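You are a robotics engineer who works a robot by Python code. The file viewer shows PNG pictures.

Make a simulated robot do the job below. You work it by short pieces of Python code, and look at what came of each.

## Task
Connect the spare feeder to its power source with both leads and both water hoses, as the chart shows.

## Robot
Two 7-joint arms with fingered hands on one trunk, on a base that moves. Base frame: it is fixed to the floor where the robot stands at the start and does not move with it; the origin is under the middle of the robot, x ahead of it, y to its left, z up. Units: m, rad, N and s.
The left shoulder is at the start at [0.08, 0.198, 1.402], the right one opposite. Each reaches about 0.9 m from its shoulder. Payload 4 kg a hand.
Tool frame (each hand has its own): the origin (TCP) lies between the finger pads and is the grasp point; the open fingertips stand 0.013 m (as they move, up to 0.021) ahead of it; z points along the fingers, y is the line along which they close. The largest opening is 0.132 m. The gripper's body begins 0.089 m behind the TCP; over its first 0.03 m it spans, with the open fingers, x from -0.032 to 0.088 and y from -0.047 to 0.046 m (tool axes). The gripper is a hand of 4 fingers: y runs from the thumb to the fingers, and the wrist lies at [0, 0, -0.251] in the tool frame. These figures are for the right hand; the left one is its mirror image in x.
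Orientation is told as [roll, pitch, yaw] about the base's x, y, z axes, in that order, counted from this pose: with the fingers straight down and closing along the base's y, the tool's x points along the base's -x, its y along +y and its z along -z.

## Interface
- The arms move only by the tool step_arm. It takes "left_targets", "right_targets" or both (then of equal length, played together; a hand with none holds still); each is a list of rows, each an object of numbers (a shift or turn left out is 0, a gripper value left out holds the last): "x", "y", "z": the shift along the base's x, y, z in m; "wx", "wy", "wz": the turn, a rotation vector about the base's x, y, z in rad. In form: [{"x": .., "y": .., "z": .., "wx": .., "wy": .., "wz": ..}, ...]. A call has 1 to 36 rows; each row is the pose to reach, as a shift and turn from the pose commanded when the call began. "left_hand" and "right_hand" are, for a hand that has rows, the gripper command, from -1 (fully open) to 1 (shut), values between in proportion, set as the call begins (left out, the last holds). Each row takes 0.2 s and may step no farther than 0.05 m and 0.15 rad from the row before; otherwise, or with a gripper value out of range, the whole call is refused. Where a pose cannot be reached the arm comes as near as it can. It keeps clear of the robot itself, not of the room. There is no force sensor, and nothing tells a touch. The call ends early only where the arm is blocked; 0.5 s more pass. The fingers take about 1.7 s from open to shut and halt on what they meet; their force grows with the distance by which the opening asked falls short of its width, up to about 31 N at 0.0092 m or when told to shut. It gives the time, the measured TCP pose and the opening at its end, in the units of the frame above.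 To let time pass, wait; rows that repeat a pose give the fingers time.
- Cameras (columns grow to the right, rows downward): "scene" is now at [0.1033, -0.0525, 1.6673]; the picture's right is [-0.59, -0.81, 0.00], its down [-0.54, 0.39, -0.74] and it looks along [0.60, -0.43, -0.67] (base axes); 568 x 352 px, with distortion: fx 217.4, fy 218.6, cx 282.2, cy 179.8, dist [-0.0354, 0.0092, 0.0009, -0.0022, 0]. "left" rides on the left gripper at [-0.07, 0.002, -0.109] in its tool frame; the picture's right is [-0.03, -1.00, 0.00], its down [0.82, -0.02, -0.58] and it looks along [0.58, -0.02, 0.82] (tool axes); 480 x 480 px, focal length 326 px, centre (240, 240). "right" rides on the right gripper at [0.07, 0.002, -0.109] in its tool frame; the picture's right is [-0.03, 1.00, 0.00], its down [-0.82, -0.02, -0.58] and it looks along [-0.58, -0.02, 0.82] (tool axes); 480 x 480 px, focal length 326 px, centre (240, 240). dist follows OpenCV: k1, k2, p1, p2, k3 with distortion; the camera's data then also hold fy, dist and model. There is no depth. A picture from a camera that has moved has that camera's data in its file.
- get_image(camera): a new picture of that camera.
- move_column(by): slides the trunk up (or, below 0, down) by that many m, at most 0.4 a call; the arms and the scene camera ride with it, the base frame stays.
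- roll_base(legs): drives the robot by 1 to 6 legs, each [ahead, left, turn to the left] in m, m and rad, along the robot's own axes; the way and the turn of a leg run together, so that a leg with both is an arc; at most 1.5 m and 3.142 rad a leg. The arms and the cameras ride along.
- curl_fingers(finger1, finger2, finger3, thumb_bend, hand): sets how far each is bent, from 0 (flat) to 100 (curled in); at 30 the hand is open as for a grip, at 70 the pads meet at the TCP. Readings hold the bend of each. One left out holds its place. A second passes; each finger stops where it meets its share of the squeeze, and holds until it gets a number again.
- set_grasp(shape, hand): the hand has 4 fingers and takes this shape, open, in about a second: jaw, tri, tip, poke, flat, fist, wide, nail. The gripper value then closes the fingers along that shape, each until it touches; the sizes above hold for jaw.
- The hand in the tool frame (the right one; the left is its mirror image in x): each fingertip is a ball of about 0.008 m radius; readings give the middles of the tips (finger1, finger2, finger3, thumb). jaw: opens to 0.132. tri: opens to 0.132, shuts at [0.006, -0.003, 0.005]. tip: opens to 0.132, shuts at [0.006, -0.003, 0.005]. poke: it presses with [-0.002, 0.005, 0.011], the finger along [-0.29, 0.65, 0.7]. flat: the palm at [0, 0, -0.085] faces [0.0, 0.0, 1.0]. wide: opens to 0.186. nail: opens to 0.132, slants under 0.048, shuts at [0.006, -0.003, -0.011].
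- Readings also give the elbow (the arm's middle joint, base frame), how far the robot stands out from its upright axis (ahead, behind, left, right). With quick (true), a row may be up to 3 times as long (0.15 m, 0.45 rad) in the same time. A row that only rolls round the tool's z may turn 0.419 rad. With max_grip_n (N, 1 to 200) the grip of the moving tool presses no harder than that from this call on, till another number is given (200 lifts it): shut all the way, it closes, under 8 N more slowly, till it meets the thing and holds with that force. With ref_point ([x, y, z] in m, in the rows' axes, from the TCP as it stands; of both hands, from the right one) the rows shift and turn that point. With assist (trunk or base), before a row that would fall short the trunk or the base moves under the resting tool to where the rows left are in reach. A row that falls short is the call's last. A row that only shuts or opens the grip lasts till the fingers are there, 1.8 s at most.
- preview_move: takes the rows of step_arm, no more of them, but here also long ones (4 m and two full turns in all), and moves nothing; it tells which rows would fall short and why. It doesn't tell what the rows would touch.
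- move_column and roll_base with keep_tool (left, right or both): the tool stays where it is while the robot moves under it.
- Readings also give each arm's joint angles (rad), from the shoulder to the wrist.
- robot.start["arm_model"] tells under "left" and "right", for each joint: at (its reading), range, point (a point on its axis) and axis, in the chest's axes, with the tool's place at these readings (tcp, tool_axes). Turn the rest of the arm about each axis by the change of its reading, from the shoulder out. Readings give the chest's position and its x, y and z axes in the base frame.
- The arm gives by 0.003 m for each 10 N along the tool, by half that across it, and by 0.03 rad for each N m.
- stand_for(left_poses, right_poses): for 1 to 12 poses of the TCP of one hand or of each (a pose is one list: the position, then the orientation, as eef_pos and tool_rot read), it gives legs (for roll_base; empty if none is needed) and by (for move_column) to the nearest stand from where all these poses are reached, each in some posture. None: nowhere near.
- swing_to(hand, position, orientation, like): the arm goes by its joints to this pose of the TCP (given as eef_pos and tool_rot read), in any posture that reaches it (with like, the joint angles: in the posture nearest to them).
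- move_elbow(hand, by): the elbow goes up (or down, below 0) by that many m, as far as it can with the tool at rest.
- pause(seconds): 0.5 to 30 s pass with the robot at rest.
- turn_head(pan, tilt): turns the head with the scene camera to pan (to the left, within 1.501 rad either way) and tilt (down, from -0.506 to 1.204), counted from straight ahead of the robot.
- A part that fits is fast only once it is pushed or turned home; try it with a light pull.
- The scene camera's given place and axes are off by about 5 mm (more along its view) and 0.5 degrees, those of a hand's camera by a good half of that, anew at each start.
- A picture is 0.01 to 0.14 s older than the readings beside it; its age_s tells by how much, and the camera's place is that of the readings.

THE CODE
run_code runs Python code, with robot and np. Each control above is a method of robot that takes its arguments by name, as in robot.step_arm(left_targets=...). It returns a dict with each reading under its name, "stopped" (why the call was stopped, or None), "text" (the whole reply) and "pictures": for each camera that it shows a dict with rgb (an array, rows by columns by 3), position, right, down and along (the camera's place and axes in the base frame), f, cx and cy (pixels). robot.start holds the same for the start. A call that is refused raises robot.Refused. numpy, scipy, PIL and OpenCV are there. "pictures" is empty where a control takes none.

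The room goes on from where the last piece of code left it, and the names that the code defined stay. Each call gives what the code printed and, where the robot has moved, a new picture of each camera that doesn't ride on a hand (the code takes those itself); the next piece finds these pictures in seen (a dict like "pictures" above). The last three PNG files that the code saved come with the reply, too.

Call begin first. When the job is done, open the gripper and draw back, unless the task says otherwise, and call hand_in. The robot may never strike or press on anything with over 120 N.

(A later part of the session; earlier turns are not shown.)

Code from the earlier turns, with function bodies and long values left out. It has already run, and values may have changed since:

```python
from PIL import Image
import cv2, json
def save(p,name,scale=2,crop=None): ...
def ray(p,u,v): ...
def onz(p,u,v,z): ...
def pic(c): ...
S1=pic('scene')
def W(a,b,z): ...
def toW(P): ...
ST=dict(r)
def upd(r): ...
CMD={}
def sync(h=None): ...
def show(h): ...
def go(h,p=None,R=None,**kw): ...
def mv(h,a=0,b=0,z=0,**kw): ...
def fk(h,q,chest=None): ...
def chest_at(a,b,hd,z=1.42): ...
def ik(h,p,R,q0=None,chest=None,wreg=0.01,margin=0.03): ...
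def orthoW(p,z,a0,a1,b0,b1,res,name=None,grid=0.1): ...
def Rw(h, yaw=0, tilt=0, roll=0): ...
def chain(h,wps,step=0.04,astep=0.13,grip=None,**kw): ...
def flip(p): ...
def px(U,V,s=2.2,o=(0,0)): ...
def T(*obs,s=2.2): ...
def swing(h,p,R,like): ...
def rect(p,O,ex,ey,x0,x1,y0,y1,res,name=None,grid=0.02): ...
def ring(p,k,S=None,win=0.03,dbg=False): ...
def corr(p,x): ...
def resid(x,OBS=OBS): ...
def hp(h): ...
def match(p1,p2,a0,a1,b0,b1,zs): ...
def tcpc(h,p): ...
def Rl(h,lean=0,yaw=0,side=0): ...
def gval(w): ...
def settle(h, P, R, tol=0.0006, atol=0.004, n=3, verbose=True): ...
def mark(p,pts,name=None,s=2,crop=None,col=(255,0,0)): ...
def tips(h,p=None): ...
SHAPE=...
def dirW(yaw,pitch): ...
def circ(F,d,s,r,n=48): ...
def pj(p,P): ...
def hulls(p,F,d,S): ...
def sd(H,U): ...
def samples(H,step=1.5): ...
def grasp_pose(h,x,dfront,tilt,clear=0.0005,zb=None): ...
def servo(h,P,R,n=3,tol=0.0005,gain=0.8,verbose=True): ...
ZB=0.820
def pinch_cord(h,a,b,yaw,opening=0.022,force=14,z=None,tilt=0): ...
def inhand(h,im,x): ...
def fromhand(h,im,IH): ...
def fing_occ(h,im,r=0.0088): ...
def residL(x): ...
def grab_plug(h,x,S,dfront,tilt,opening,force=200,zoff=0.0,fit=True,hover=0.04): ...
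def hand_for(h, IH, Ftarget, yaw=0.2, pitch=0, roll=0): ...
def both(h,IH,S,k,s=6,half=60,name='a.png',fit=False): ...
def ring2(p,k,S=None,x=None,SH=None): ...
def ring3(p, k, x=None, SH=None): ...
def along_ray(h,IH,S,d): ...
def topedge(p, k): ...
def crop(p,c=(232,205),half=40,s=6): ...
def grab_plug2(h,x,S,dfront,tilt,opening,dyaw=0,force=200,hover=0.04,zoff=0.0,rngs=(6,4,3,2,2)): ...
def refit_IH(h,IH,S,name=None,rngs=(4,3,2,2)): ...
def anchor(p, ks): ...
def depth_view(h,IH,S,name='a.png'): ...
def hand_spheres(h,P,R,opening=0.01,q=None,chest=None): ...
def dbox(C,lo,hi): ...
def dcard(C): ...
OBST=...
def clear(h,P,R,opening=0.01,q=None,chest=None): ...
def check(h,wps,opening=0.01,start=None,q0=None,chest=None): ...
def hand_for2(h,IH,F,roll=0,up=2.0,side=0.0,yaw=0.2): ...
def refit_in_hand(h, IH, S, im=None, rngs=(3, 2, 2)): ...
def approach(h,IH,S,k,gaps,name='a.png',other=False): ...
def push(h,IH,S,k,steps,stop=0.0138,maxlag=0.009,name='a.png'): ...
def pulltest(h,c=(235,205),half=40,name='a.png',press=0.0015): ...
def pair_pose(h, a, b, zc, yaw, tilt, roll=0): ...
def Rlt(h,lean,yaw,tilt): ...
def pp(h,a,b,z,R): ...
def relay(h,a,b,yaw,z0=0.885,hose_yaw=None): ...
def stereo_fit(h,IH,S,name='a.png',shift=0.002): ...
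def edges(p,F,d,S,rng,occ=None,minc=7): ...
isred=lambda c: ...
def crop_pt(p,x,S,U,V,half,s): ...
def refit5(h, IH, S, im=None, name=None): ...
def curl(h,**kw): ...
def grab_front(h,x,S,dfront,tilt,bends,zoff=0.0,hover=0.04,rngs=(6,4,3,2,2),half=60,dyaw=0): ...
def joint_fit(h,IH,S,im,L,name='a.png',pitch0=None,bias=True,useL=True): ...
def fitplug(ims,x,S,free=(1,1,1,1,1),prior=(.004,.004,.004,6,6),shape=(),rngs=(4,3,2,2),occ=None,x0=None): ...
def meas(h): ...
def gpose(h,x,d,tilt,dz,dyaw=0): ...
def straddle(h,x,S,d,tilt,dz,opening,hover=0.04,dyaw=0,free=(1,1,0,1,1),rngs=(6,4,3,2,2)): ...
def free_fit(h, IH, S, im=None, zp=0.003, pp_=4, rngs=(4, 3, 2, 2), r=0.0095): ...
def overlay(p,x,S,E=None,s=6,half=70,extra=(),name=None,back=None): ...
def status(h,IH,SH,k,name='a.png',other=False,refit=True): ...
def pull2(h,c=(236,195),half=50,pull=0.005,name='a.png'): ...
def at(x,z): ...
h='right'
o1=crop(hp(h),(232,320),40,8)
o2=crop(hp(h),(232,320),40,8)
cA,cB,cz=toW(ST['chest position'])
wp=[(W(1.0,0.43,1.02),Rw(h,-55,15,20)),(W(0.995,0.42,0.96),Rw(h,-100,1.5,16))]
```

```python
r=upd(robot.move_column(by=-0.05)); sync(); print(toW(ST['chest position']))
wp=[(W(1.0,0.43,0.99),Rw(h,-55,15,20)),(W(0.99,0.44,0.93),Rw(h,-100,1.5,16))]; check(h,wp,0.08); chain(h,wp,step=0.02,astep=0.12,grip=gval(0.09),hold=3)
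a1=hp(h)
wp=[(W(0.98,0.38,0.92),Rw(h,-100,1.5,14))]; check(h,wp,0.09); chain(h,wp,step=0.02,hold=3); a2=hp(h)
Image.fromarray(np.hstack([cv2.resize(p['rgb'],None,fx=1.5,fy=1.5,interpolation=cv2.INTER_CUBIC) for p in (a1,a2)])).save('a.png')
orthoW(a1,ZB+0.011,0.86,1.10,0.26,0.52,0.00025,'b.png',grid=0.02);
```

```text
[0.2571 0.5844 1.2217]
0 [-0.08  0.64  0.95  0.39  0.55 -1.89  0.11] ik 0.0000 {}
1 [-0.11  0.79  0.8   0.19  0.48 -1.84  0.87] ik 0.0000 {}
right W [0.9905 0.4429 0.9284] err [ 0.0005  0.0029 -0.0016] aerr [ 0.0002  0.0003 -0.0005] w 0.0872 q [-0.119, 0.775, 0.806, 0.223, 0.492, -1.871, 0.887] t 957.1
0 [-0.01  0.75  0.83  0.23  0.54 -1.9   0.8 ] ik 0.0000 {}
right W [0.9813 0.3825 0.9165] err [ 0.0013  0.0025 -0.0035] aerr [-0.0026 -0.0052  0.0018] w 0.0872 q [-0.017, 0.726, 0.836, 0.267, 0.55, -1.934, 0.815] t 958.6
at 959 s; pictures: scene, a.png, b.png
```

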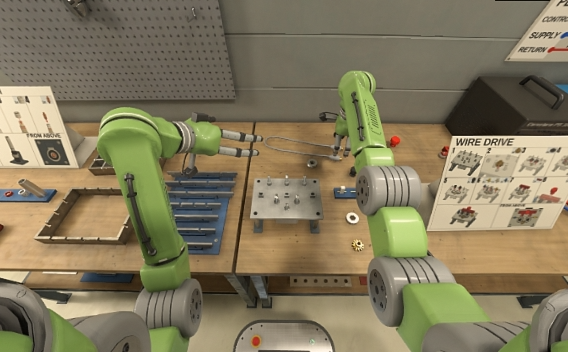

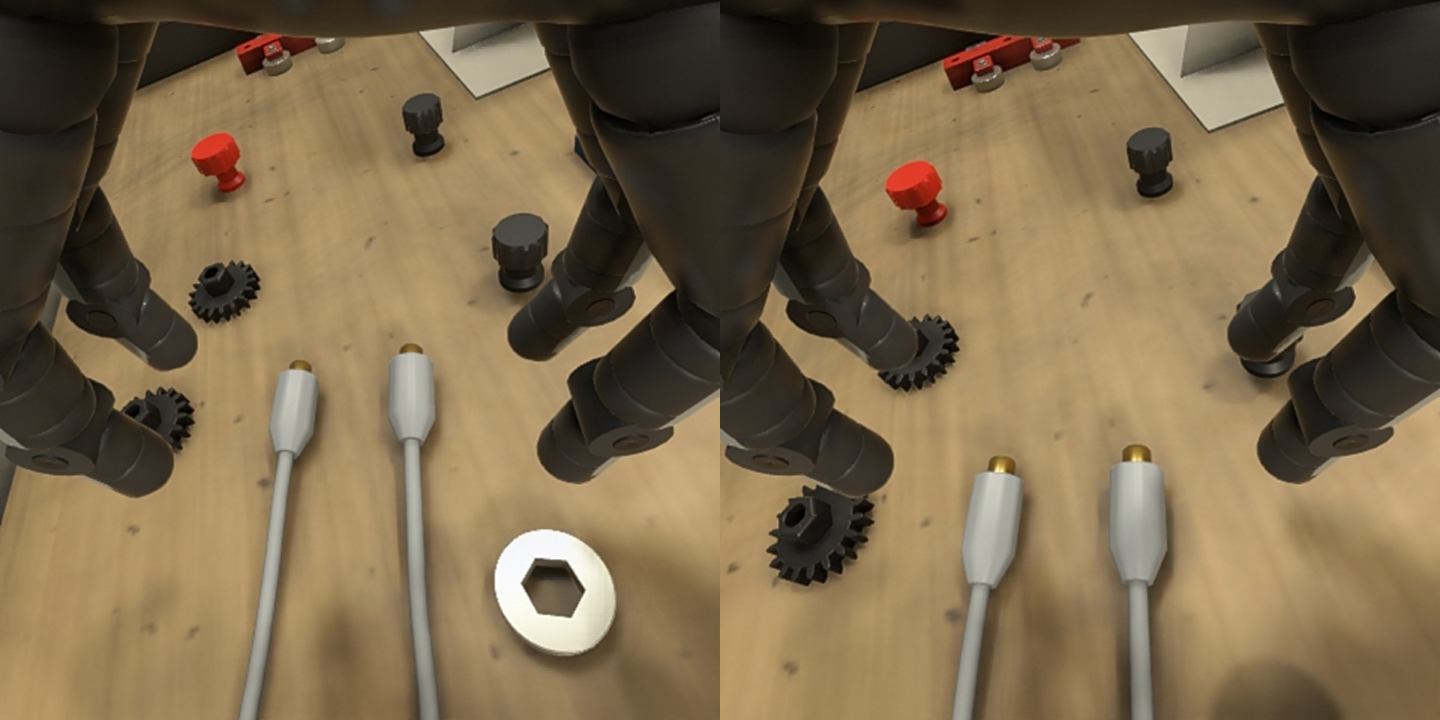

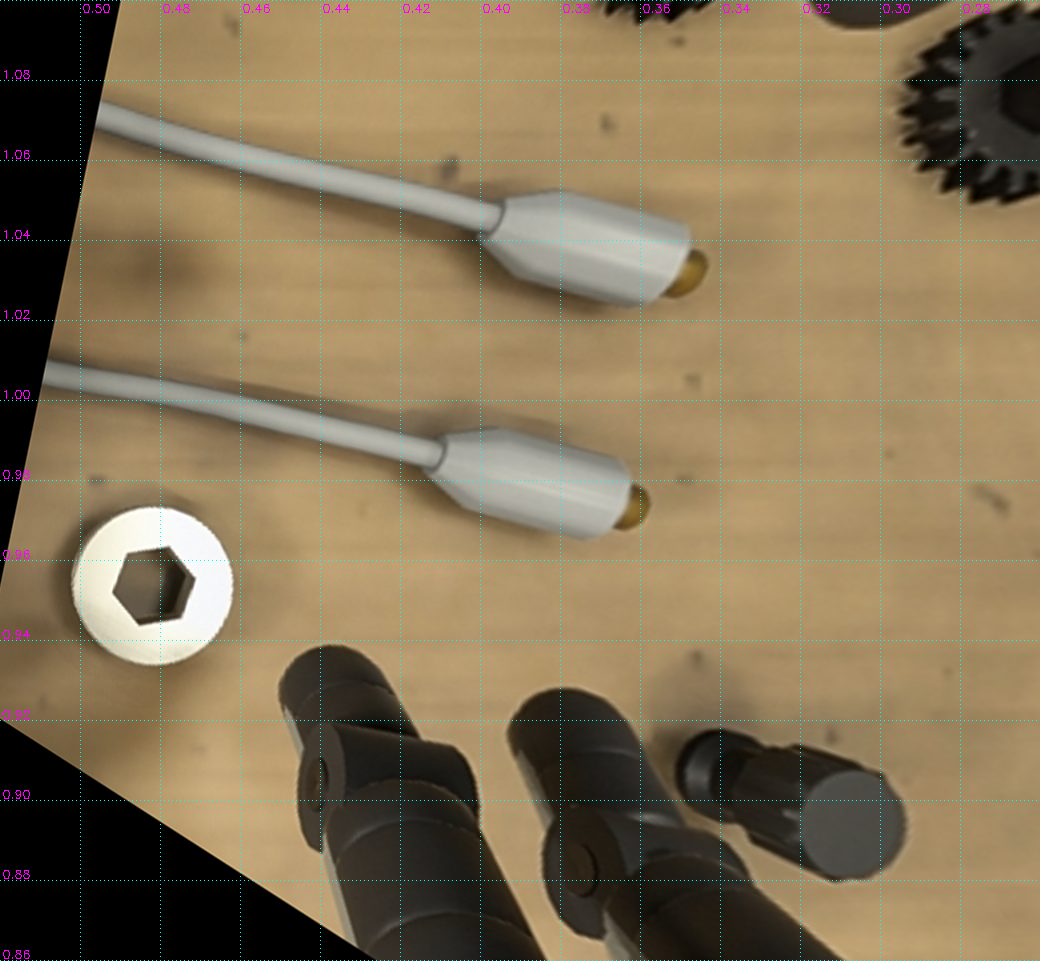

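```python
SG=dict(R=0.0105,L1=0.029,L2=0.042,r2=0.0055,rp=0.0056,Lp=0.012); a1['pin']=a2['pin']=True
xs=[]; os_=[]; Ss=[]
for x in (np.array([0.976,0.371,0.8305,-103,0]),np.array([1.034,0.358,0.8305,-103,0])):
    x,_,e,E=fitplug([a1,a2],x,SG,free=(1,1,0,1,0),rngs=(8,6,4,3))
    for it in range(2): x,S1,e,E=fitplug([a1,a2],x,SG if it==0 else S1,prior=(.004,.004,.0007,6,2),shape=('R','L1','L2','r2','rp','Lp'),rngs=(3,2,2))
    print(x,{k_:round(v,4) for k_,v in S1.items()},e); xs.append(x); Ss.append(S1)
    os_.append(np.hstack([overlay(a1,x,S1,E[0],half=55,s=5),overlay(a2,x,S1,E[1],half=55,s=5)]))
Image.fromarray(np.vstack(os_)).save('a.png')
b=onz(a1,*px(520,277,1.5),ZB); print('knob base',toW(b)); o,d=ray(a1,*px(520,229,1.5)); t=np.linalg.norm((b-o)[:2])/np.linalg.norm(d[:2]); print('knob top',toW(o+d*t))
```

```text
[   0.9748    0.375     0.8355 -103.5787   -7.6498] {'R': 0.0101, 'L1': 0.0293, 'L2': 0.0411, 'r2': 0.0053, 'rp': 0.0058, 'Lp': 0.0104} 0.3544972251645788
[   1.0319    0.361     0.8352 -102.9494   -4.5378] {'R': 0.0102, 'L1': 0.0291, 'L2': 0.0406, 'r2': 0.0053, 'rp': 0.0058, 'Lp': 0.01} 0.3802068482491734
knob base [0.9036 0.3312 0.82  ]
knob top [0.9029 0.3314 0.8542]
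at 959 s; pictures: a.png
```

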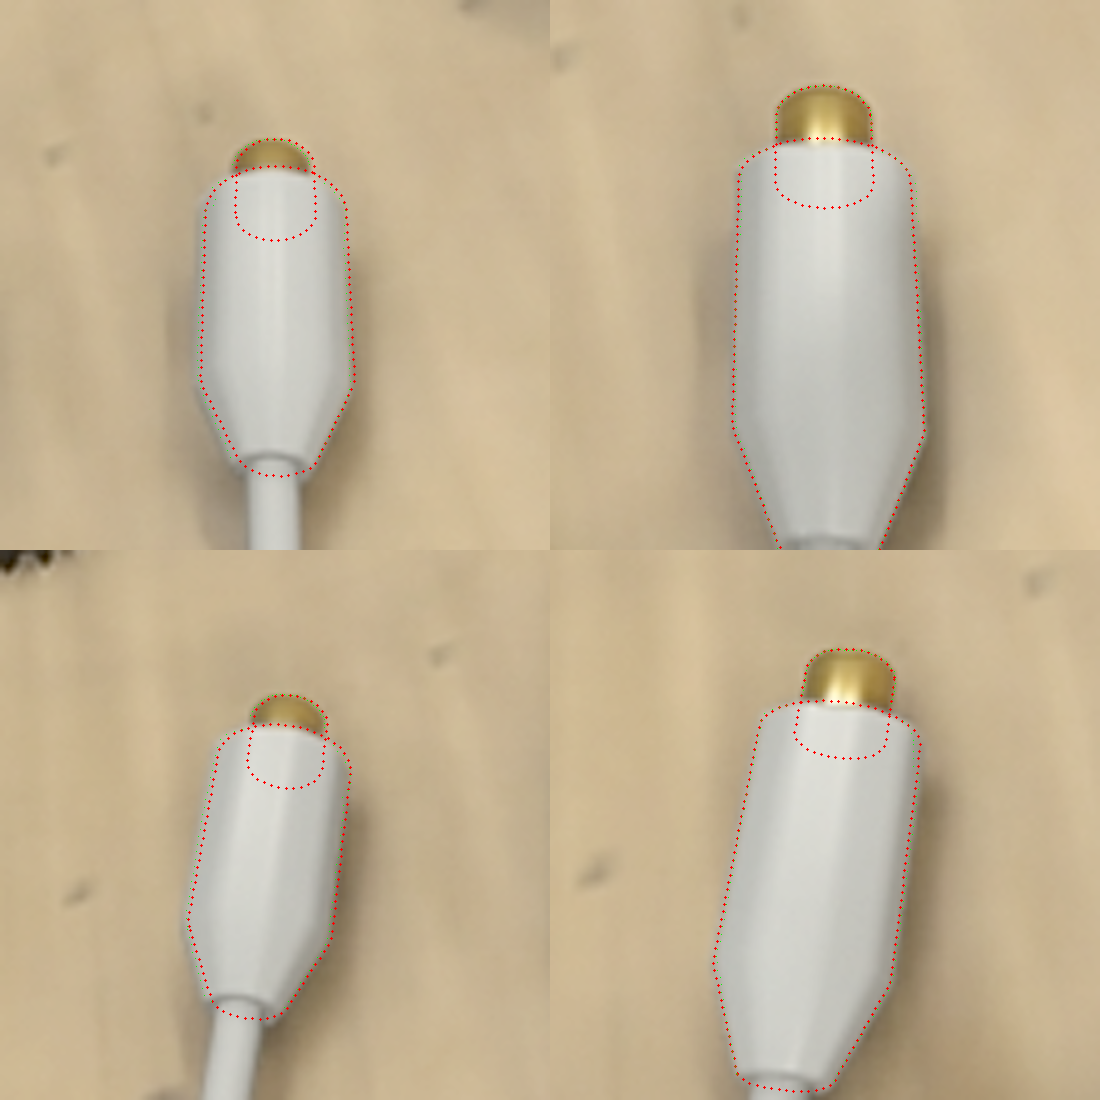

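```python
a3=hp(h); a3['pin']=True; os_=[]; Ss=[]
for j,x0_ in enumerate((np.array([0.976,0.371,0.8305,-103,0]),np.array([1.034,0.358,0.8305,-103,0]))):
    row=[]
    for im in (a1,a2,a3):
        x,_,e,E=fitplug([im],x0_,SG,free=(1,1,0,1,0),rngs=(8,6,4,3)); S1=SG
        for it in range(2): x,S1,e,E=fitplug([im],x,S1,free=(1,1,0,1,0),shape=('R','L1','L2','r2','rp','Lp'),rngs=(3,2,2))
        print(x,{k_:round(v,4) for k_,v in S1.items()},round(e,2)); Ss.append(S1); row.append(overlay(im,x,S1,E[0],half=60,s=4))
    os_.append(np.hstack(row))
Image.fromarray(np.vstack(os_)).save('a.png')
```

```text
[   0.9761    0.3739    0.8305 -104.7157    0.    ] {'R': 0.0104, 'L1': 0.026, 'L2': 0.0378, 'r2': 0.0054, 'rp': 0.006, 'Lp': 0.0127} 0.14
[   0.9746    0.3721    0.8305 -104.78      0.    ] {'R': 0.0106, 'L1': 0.0297, 'L2': 0.0421, 'r2': 0.0053, 'rp': 0.0058, 'Lp': 0.0096} 0.16
[   0.9746    0.3721    0.8305 -104.7853    0.    ] {'R': 0.0106, 'L1': 0.0297, 'L2': 0.0421, 'r2': 0.0053, 'rp': 0.0058, 'Lp': 0.0096} 0.16
[   1.0338    0.3567    0.8305 -105.1512    0.    ] {'R': 0.0106, 'L1': 0.0289, 'L2': 0.0411, 'r2': 0.0056, 'rp': 0.0059, 'Lp': 0.0097} 0.08
[   1.0332    0.3582    0.8305 -105.0808    0.    ] {'R': 0.0106, 'L1': 0.0296, 'L2': 0.0413, 'r2': 0.0056, 'rp': 0.0059, 'Lp': 0.0097} 0.11
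[   1.0332    0.3581    0.8305 -105.0768    0.    ] {'R': 0.0106, 'L1': 0.0296, 'L2': 0.0414, 'r2': 0.0056, 'rp': 0.0059, 'Lp': 0.0097} 0.1
at 959 s; pictures: a.png
```

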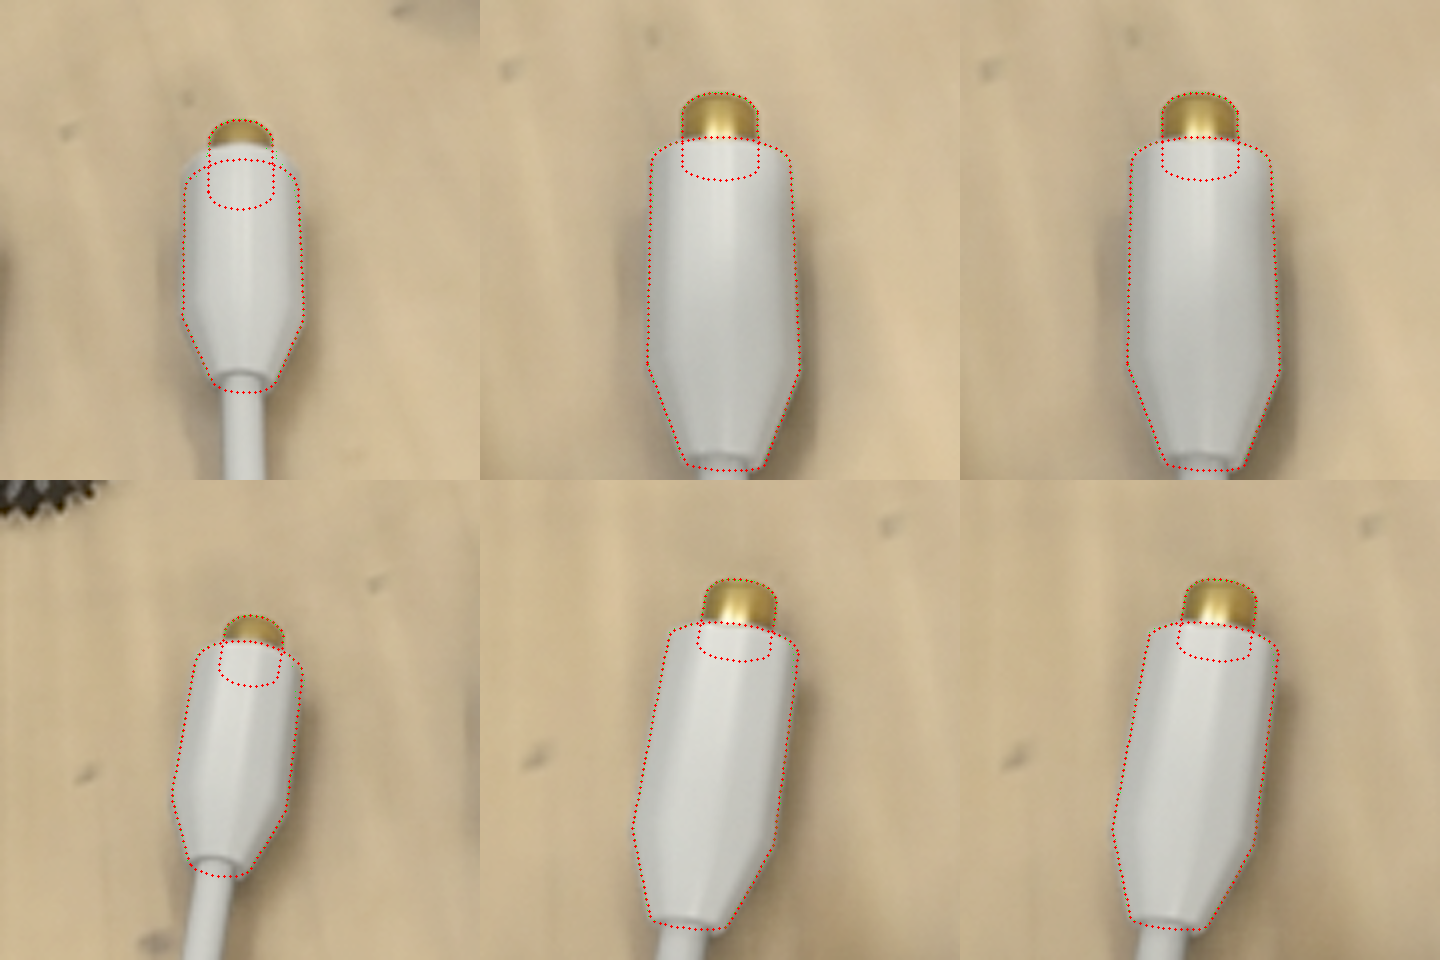

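```python
SG=dict(R=0.0106,L1=0.0296,L2=0.042,r2=0.0055,rp=0.0059,Lp=0.0097); SHAPE['grey']=SG
ROLL=0
def gpose(h,x,d,tilt,dz,dyaw=0):
    R=Rw(h,x[3]+dyaw,tilt,ROLL); sg=-1 if h=='right' else 1
    c=W(*x[:3])-dirW(x[3],x[4])*d+[0,0,dz]; return c-R@np.array([sg*0.018,0,0.0055]),R
OBST['knob']=lambda C:dbox(C,(0.889,0.317,0.82),(0.917,0.345,0.856)); OBST['roller']=lambda C:dbox(C,(0.934,0.462,0.82),(0.974,0.502,0.834))
ROLL=10.5; xN=np.array([0.9746,0.3721,0.8306,-104.8,0])
P,R=gpose(h,xN,0.0155,1.5,0.004); check(h,[(P+[0,0,0.04],R),(P,R)],0.031)
x=straddle(h,xN,SG,0.0155,1.5,0.005,0.031,free=(1,1,0,1,0)); im=hp(h); save(im,'b.png',1.5); show(h)
IH=inhand(h,im,x); IH,_=free_fit(h,IH,SG,im)
```

```text
0 [-0.05  0.88  0.61  0.2   0.5  -1.85  0.9 ] ik 0.0000 {'bench': (0.041, 'finger'), 'knob': (0.052, 'finger'), 'roller': (0.041, 'finger')}
1 [-0.05  0.88  0.51  0.23  0.46 -1.75  0.86] ik 0.0000 {'bench': (0.001, 'finger'), 'knob': (0.046, 'finger'), 'roller': (0.019, 'finger')}
[   0.9747    0.3695    0.8306 -105.3501    0.    ] 0.3344969251772909
[   0.9748    0.3694    0.8306 -104.7112    0.    ] 0.4 err [-0.4  2.2  0.5]
[   0.9753    0.3692    0.8306 -104.9583    0.    ] 0.36 err [ 0.1 -0.8 -0.2]
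in hand (array([-0.0341, -0.0005,  0.0112]), array([-0.9997,  0.0039,  0.0265])) [array([1.0098, 0.4138, 0.8396]), array([1.001 , 0.3791, 0.8409]), array([0.9568, 0.3906, 0.8324]), array([0.9659, 0.4254, 0.831 ])]
right W [0.984  0.4038 0.8406] err [ 0.0013  0.0018 -0.0022] aerr [-0.0004 -0.0006  0.0035] w 0.031 q [-0.052, 0.848, 0.56, 0.255, 0.482, -1.806, 0.89] t 964.2
 in-hand [-31.8  -0.3   8.5] [0.2 5. ] res 0.19
at 964 s; pictures: scene, a.png, b.png
```

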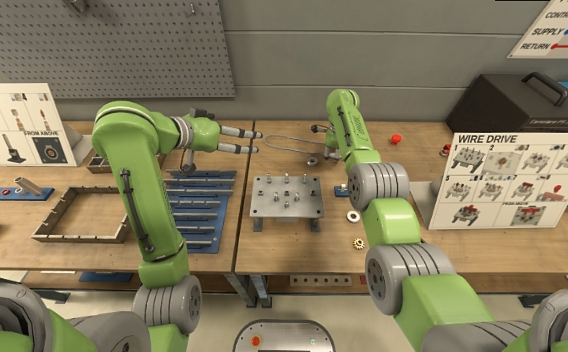

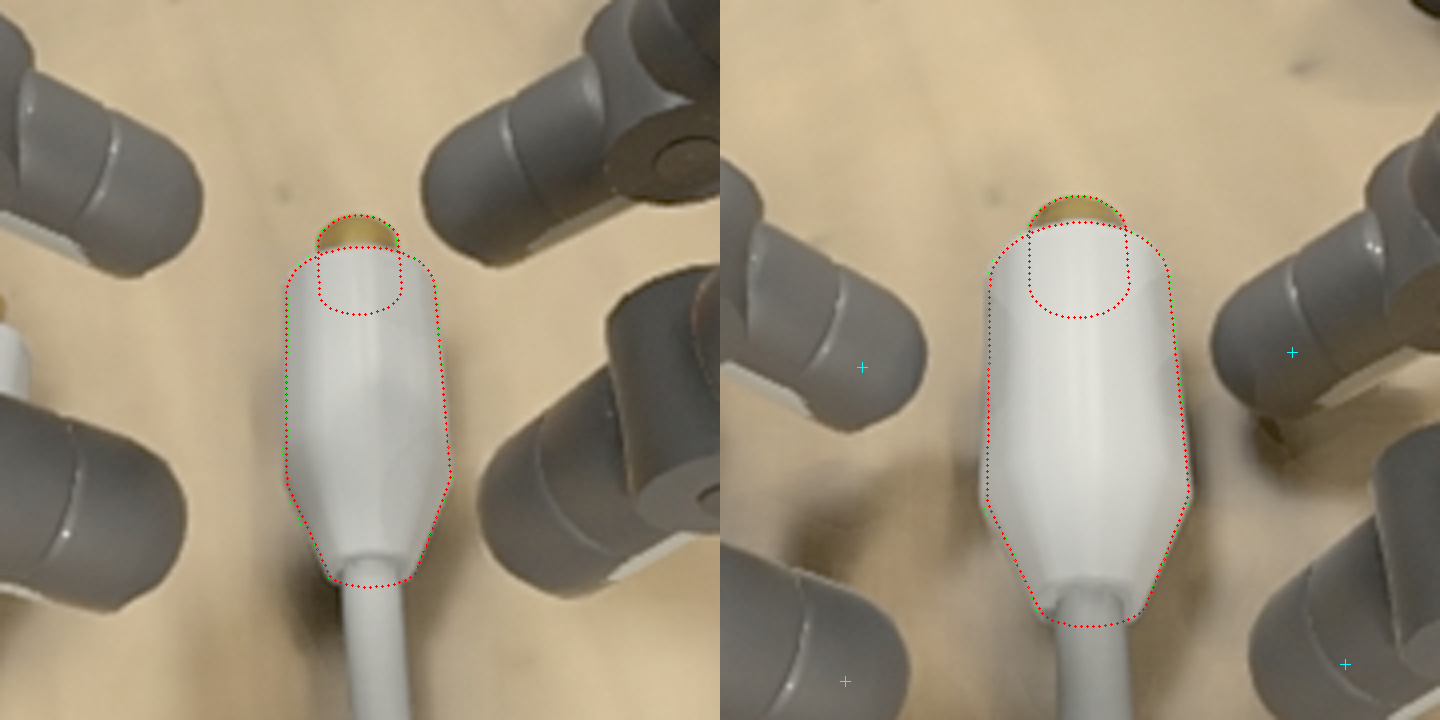

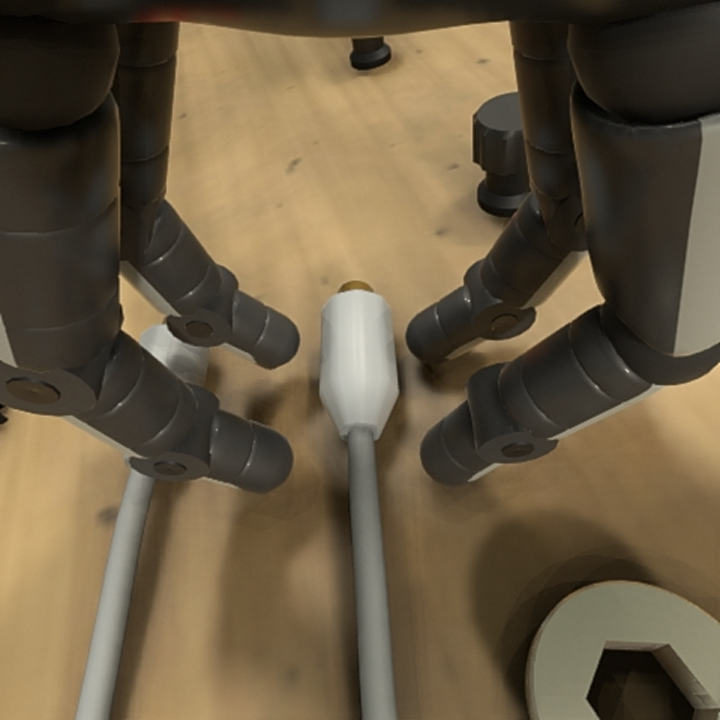

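```python
go(h,grip=gval(0.025),hold=2,quiet=True)
go(h,CMD[h][0]-dirW(-105,0)*0.001+[0,0,-0.003],step=0.001,hold=3); IH,o1=free_fit(h,IH,SG,rngs=(6,4,3,2))
mv(h,z=-0.0015,step=0.001,hold=3); IH,o2=free_fit(h,IH,SG,rngs=(6,4,3,2)); im=hp(h); print([np.round(toW(t),4) for t in tips(h,im)])
Image.fromarray(np.hstack([o1,o2])).save('a.png')
```

```text
right W [0.9816 0.4037 0.8389] err [-0.0013  0.0007 -0.0009] aerr [0.0008 0.0001 0.0045] w 0.0252 q [-0.054, 0.852, 0.552, 0.253, 0.48, -1.799, 0.887] t 967.0
 in-hand [-39.9   2.   18.1] [2.2 4.8] res 0.43
right W [0.9815 0.4041 0.8387] err [-0.0015  0.0011  0.0004] aerr [0.0023 0.0018 0.0044] w 0.0245 q [-0.054, 0.857, 0.546, 0.253, 0.48, -1.796, 0.885] t 968.1
 in-hand [-40.4   2.3  17.9] [2.2 4.4] res 0.38
[array([1.0056, 0.4165, 0.8367]), array([0.9976, 0.3817, 0.8384]), array([0.9579, 0.3921, 0.8302]), array([0.9677, 0.4266, 0.8289])]
at 968 s; pictures: scene, a.png
```

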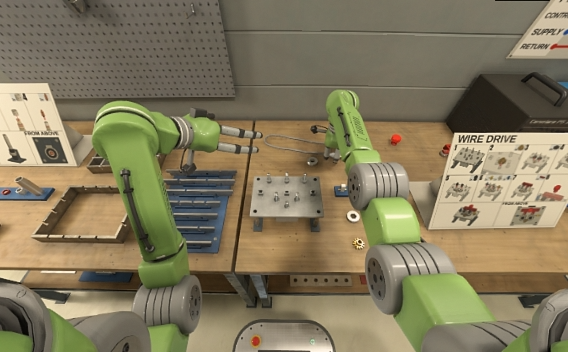

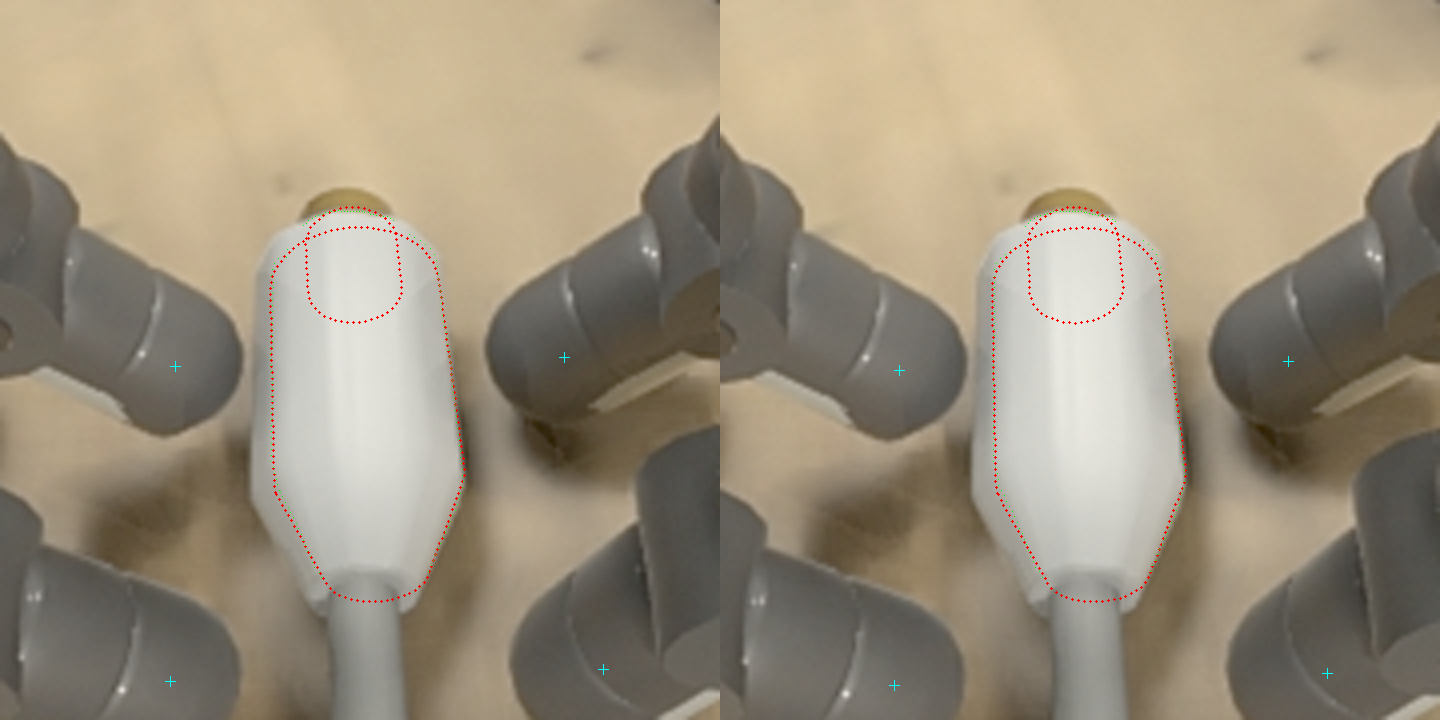

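```python
_hp0=hp if '_hp0' not in globals() else _hp0
CHROMA=1.6
def hp(h):
    p=_hp0(h)
    if CHROMA:
        c=p['rgb'].astype(float); p['lin']=np.stack([c.mean(-1)*0.8,(c[...,0]-c[...,2])*CHROMA,c[...,0]*0],-1)
    return p
IH=(np.array([-0.0318,0.002,0.0068]),np.array([-0.998,0.03,0.05])); IH,o0=free_fit(h,IH,SG,rngs=(4,3,2,2))
go(h,grip=1,hold=4,max_grip_n=200); print(ST[h+'_fingertips'],ST[h+'_bend']); IH,o1=free_fit(h,IH,SG,rngs=(6,4,3,2))
mv(h,z=0.03,step=0.005,hold=3,quiet=True); print(ST[h+'_fingertips']); IH,o2=free_fit(h,IH,SG,rngs=(4,3,2))
Image.fromarray(np.hstack([o[100:,100:620] for o in (o0,o1,o2)])).save('a.png'); save(hp(h),'b.png',1.5)
```

```text
in-hand [-32.2   2.8   6.2] [1.  4.6] res 0.13
right W [0.983  0.4051 0.8372] err [ 0.0001  0.0021 -0.0011] aerr [-0.0007 -0.0015  0.0045] w 0.0059 q [-0.054, 0.853, 0.546, 0.255, 0.476, -1.792, 0.887] t 970.0
[[0.018, 0.0102, 0.0047], [-0.0184, 0.0165, 0.0052], [-0.0183, -0.014, 0.0038], [0.0176, -0.0091, 0.0061]] [69.0, 65.0, 67.0, 70.0]
 in-hand [-29.2   1.9   3.4] [-0.1 11.4] res 0.38
[[0.018, 0.0102, 0.0047], [-0.0184, 0.0165, 0.0052], [-0.0183, -0.014, 0.0038], [0.0176, -0.0091, 0.0061]]
 in-hand [-29.7   1.9   3.5] [-0.4 12.2] res 0.23
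at 973 s; pictures: scene, a.png, b.png
```

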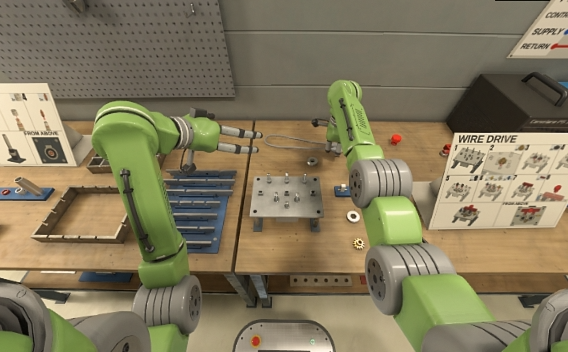

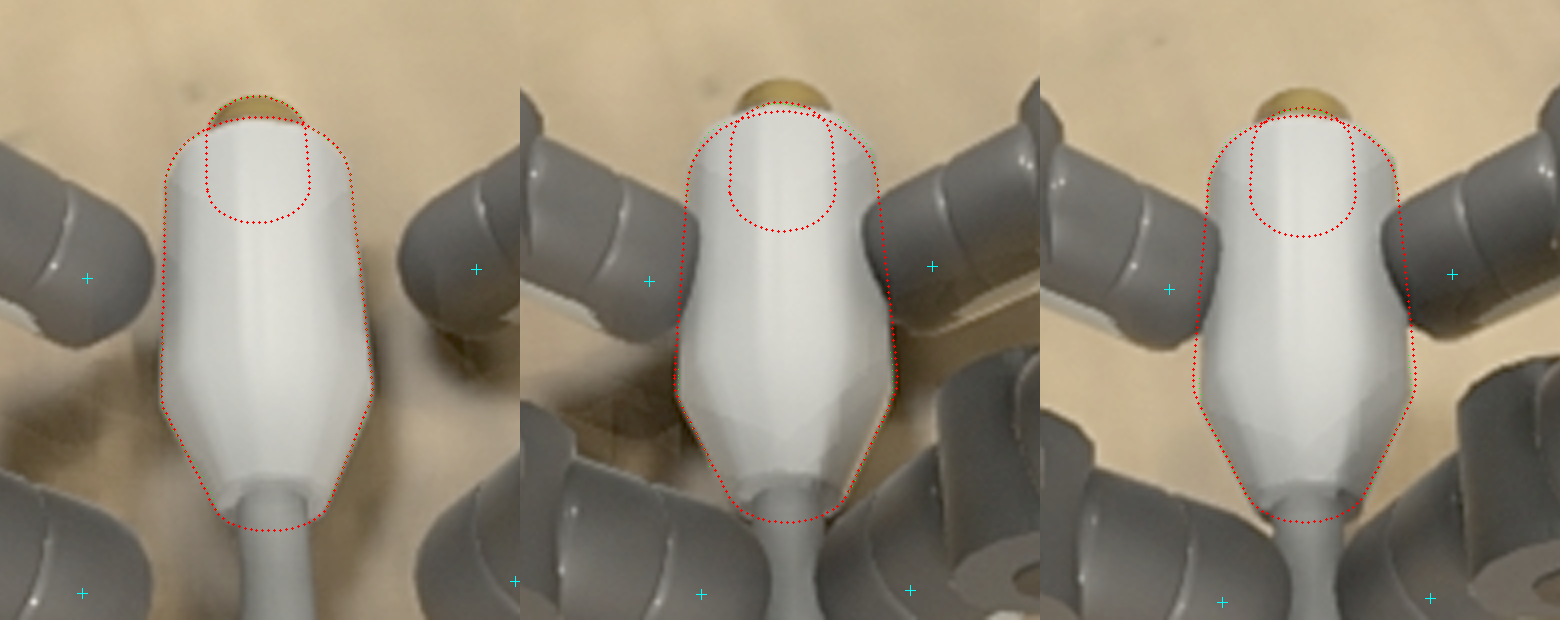

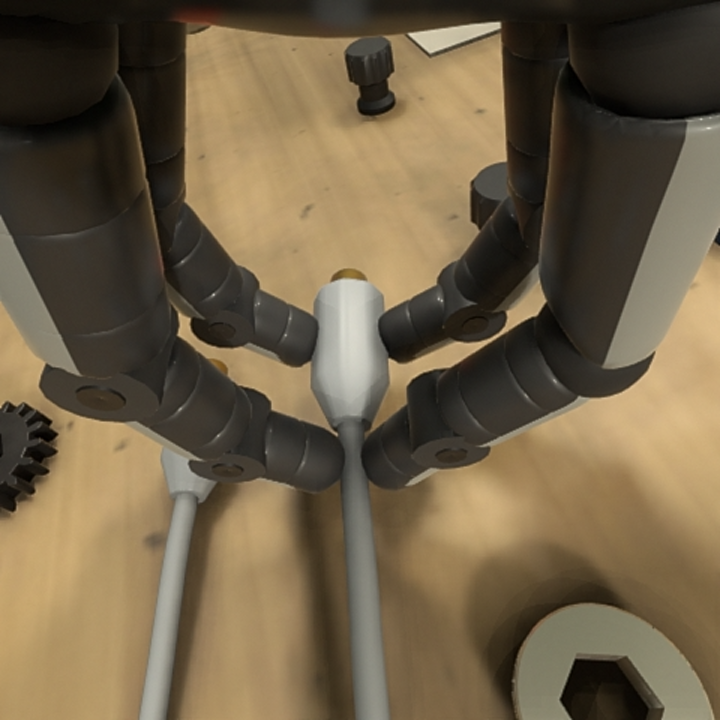

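```python
IHg=(np.array([-0.0325,0.0018,0.005]),np.array([-0.9998,0.0,0.01])); IHg,o0=free_fit(h,IHg,SG,rngs=(2,2,2))
wl=[(W(0.81,0.86,1.12),Rw('left',-20,50))]; check('left',wl,0.12); chain('left',wl,step=0.03)
wp=[(W(0.995,0.45,0.97),Rw(h,-90,18,14)),(W(1.01,0.52,1.09),Rw(h,-60,38,14)),(W(1.03,0.56,1.19),Rw(h,-35,55,8))]
if check(h,wp,0.02):
    chain(h,wp[:2],step=0.012,astep=0.06,hold=2); print(ST[h+'_fingertips'])
IHg,o1=free_fit(h,IHg,SG,rngs=(2,2,2)); Image.fromarray(np.hstack([o0,o1])).save('a.png'); save(hp('left'),'b.png',1.6); save(pic('scene'),'c.png',5,crop=(230,60,430,220))
```

```text
in-hand [-33.3   1.8   5. ] [-0.5  1.7] res 0.09
0 [ 0.44 -0.22  1.63  1.17  1.45 -2.31 -1.13] ik 0.0000 {}
left W [0.8116 0.8608 1.1197] err [ 0.0016  0.0008 -0.0003] aerr [ 0.0047 -0.0021 -0.0004] w 0.1307 q [0.447, -0.237, 1.648, 1.159, 1.442, -2.299, -1.15] t 975.4
0 [-0.22  1.08  0.54  0.2   0.31 -2.01  0.88] ik 0.0000 {'bench': (0.05, 'finger'), 'roller': (0.045, 'finger')}
1 [-0.4   1.15  0.56  0.3   0.05 -2.03  0.48] ik 0.0000 {}
2 [-0.48  1.13  0.61  0.43 -0.18 -1.84 -0.05] ik 0.0000 {}
right W [1.0116 0.5205 1.0878] err [ 0.0016  0.0005 -0.0022] aerr [ 0.0025 -0.0005 -0.0001] w 0.0054 q [-0.405, 1.129, 0.592, 0.279, 0.044, -2.023, 0.48] t 981.2
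[[0.018, 0.0102, 0.0047], [-0.0184, 0.0165, 0.0052], [-0.0183, -0.014, 0.0038], [0.0191, -0.0086, 0.0059]]
 in-hand [-33.    1.7   4.8] [-0.6  2.8] res 0.25
at 981 s; pictures: scene, a.png, b.png, c.png
```

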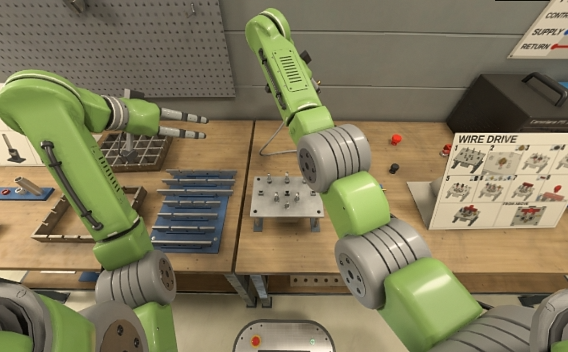

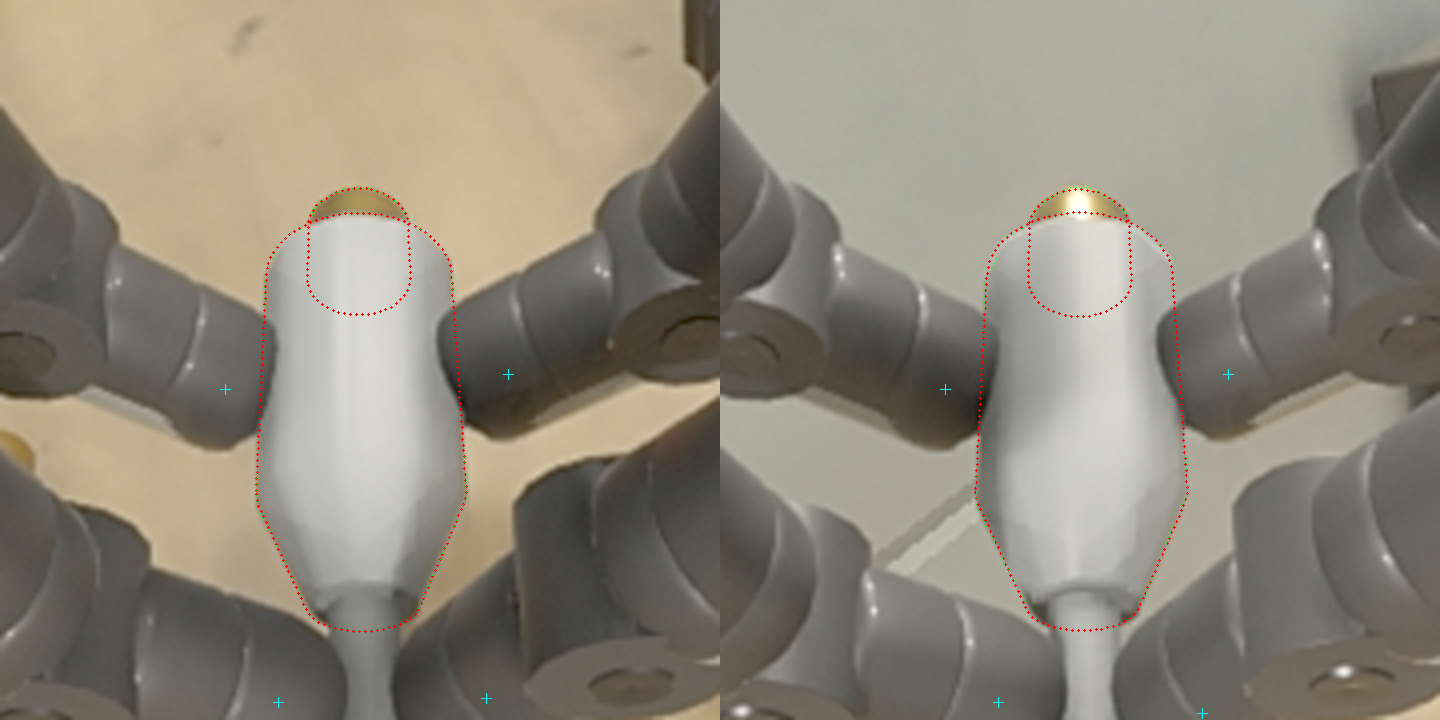

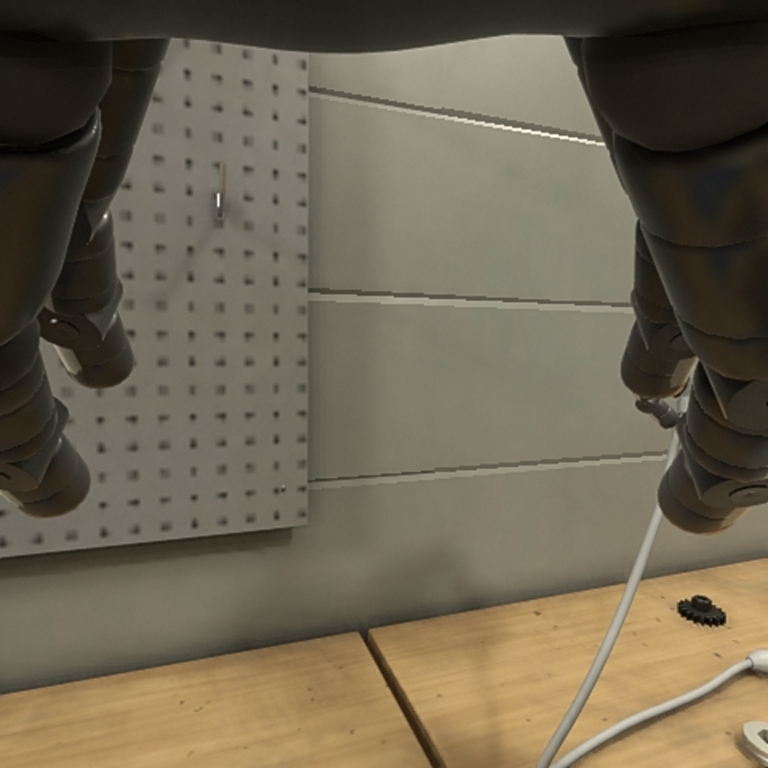

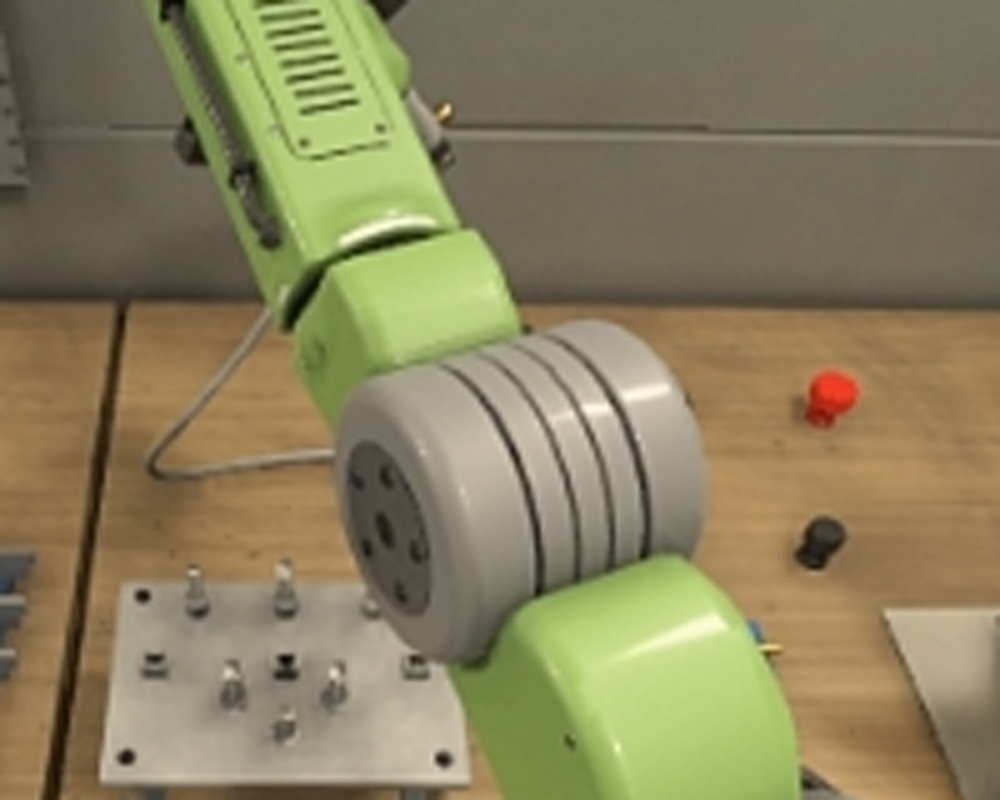

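```python
wp=[(W(1.055,0.55,1.19),Rw(h,-35,58,8))]
if check(h,wp,0.02): chain(h,wp,step=0.012,astep=0.06,hold=2)
wl=[(W(0.82,0.82,1.05),Rw('left',-50,32))]; check('left',wl,0.12); chain('left',wl,step=0.03,hold=2); l1=hp('left')
r=upd(robot.move_column(by=0.1)); sync(); print(ST[h+'_fingertips'],toW(ST['chest position'])); l2=hp('left')
Image.fromarray(np.hstack([cv2.resize(p['rgb'],None,fx=1.5,fy=1.5,interpolation=cv2.INTER_CUBIC) for p in (l1,l2)])).save('a.png')
```

```text
0 [-0.46  1.19  0.53  0.38 -0.27 -1.72 -0.07] ik 0.0000 {}
right W [1.0555 0.5491 1.1903] err [ 0.0005 -0.0009  0.0003] aerr [-0.0057 -0.0014  0.0016] w 0.0054 q [-0.464, 1.178, 0.543, 0.387, -0.278, -1.728, -0.068] t 983.7
0 [ 0.32  0.07  1.6   0.64  1.74 -2.71 -1.28] ik 0.0000 {}
left W [0.8198 0.8184 1.0491] err [-0.0002 -0.0016 -0.0009] aerr [-0.0002  0.001   0.0005] w 0.1307 q [0.326, 0.049, 1.634, 0.621, 1.719, -2.69, -1.306] t 985.7
[[0.0176, 0.01, 0.0061], [-0.0184, 0.0165, 0.0052], [-0.0183, -0.014, 0.0038], [0.0191, -0.0086, 0.0059]] [0.259  0.5867 1.2878]
at 990 s; pictures: scene, a.png
```

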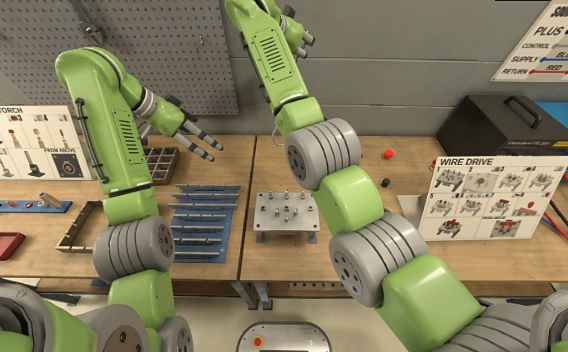

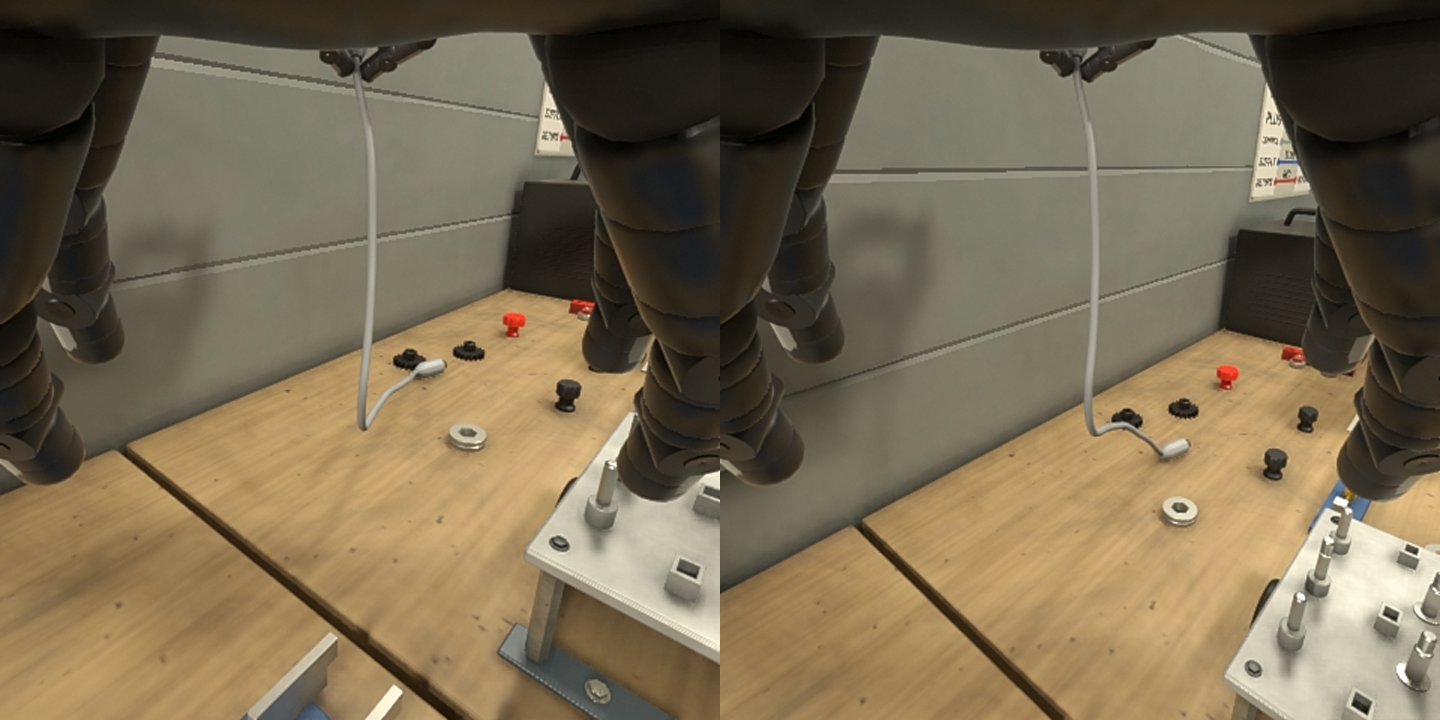

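```python
show(h); print(toW(onz(l2,*px(1165-720,454,1.5),0.83)),ST['trunk travel left (down, up)'])
wp=[(W(1.06,0.48,1.33),Rw(h,-22,68,5))]
if check(h,wp,0.02): chain(h,wp,step=0.01,astep=0.06,hold=1)
l1=hp('left')
r=upd(robot.move_column(by=0.065)); sync(); l2=hp('left')
r=upd(robot.move_column(by=0.06)); sync(); print(ST[h+'_fingertips'],toW(ST['chest position']),ST['trunk travel left (down, up)']); l3=hp('left'); show(h)
Image.fromarray(np.hstack([p['rgb'] for p in (l1,l2,l3)])).save('a.png'); save(l3,'b.png',2)
```

```text
right W [1.0555 0.5505 1.2878] err [0. 0. 0.] aerr [0. 0. 0.] w 0.0054 q [-0.464, 1.218, 0.487, 0.435, -0.262, -1.754, -0.075] t 989.3
[1.029  0.3971 0.83  ] [-0.709, 0.131]
0 [-0.32  0.88  0.76  0.75 -0.16 -1.6  -0.54] ik 0.0000 {}
right W [1.0595 0.4793 1.3317] err [-0.0005 -0.0007  0.0017] aerr [-0.001   0.0037 -0.0014] w 0.0054 q [-0.325, 0.888, 0.771, 0.721, -0.162, -1.6, -0.541] t 992.2
[[0.0176, 0.01, 0.0061], [-0.0181, 0.0165, 0.0033], [-0.0183, -0.014, 0.0038], [0.0191, -0.0086, 0.0059]] [0.2589 0.5842 1.4099] [-0.823, 0.017]
right W [1.0612 0.4796 1.4573] err [0. 0. 0.] aerr [0. 0. 0.] w 0.0054 q [-0.323, 0.892, 0.784, 0.702, -0.164, -1.597, -0.541] t 995.6
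at 996 s; pictures: scene, a.png, b.png
```

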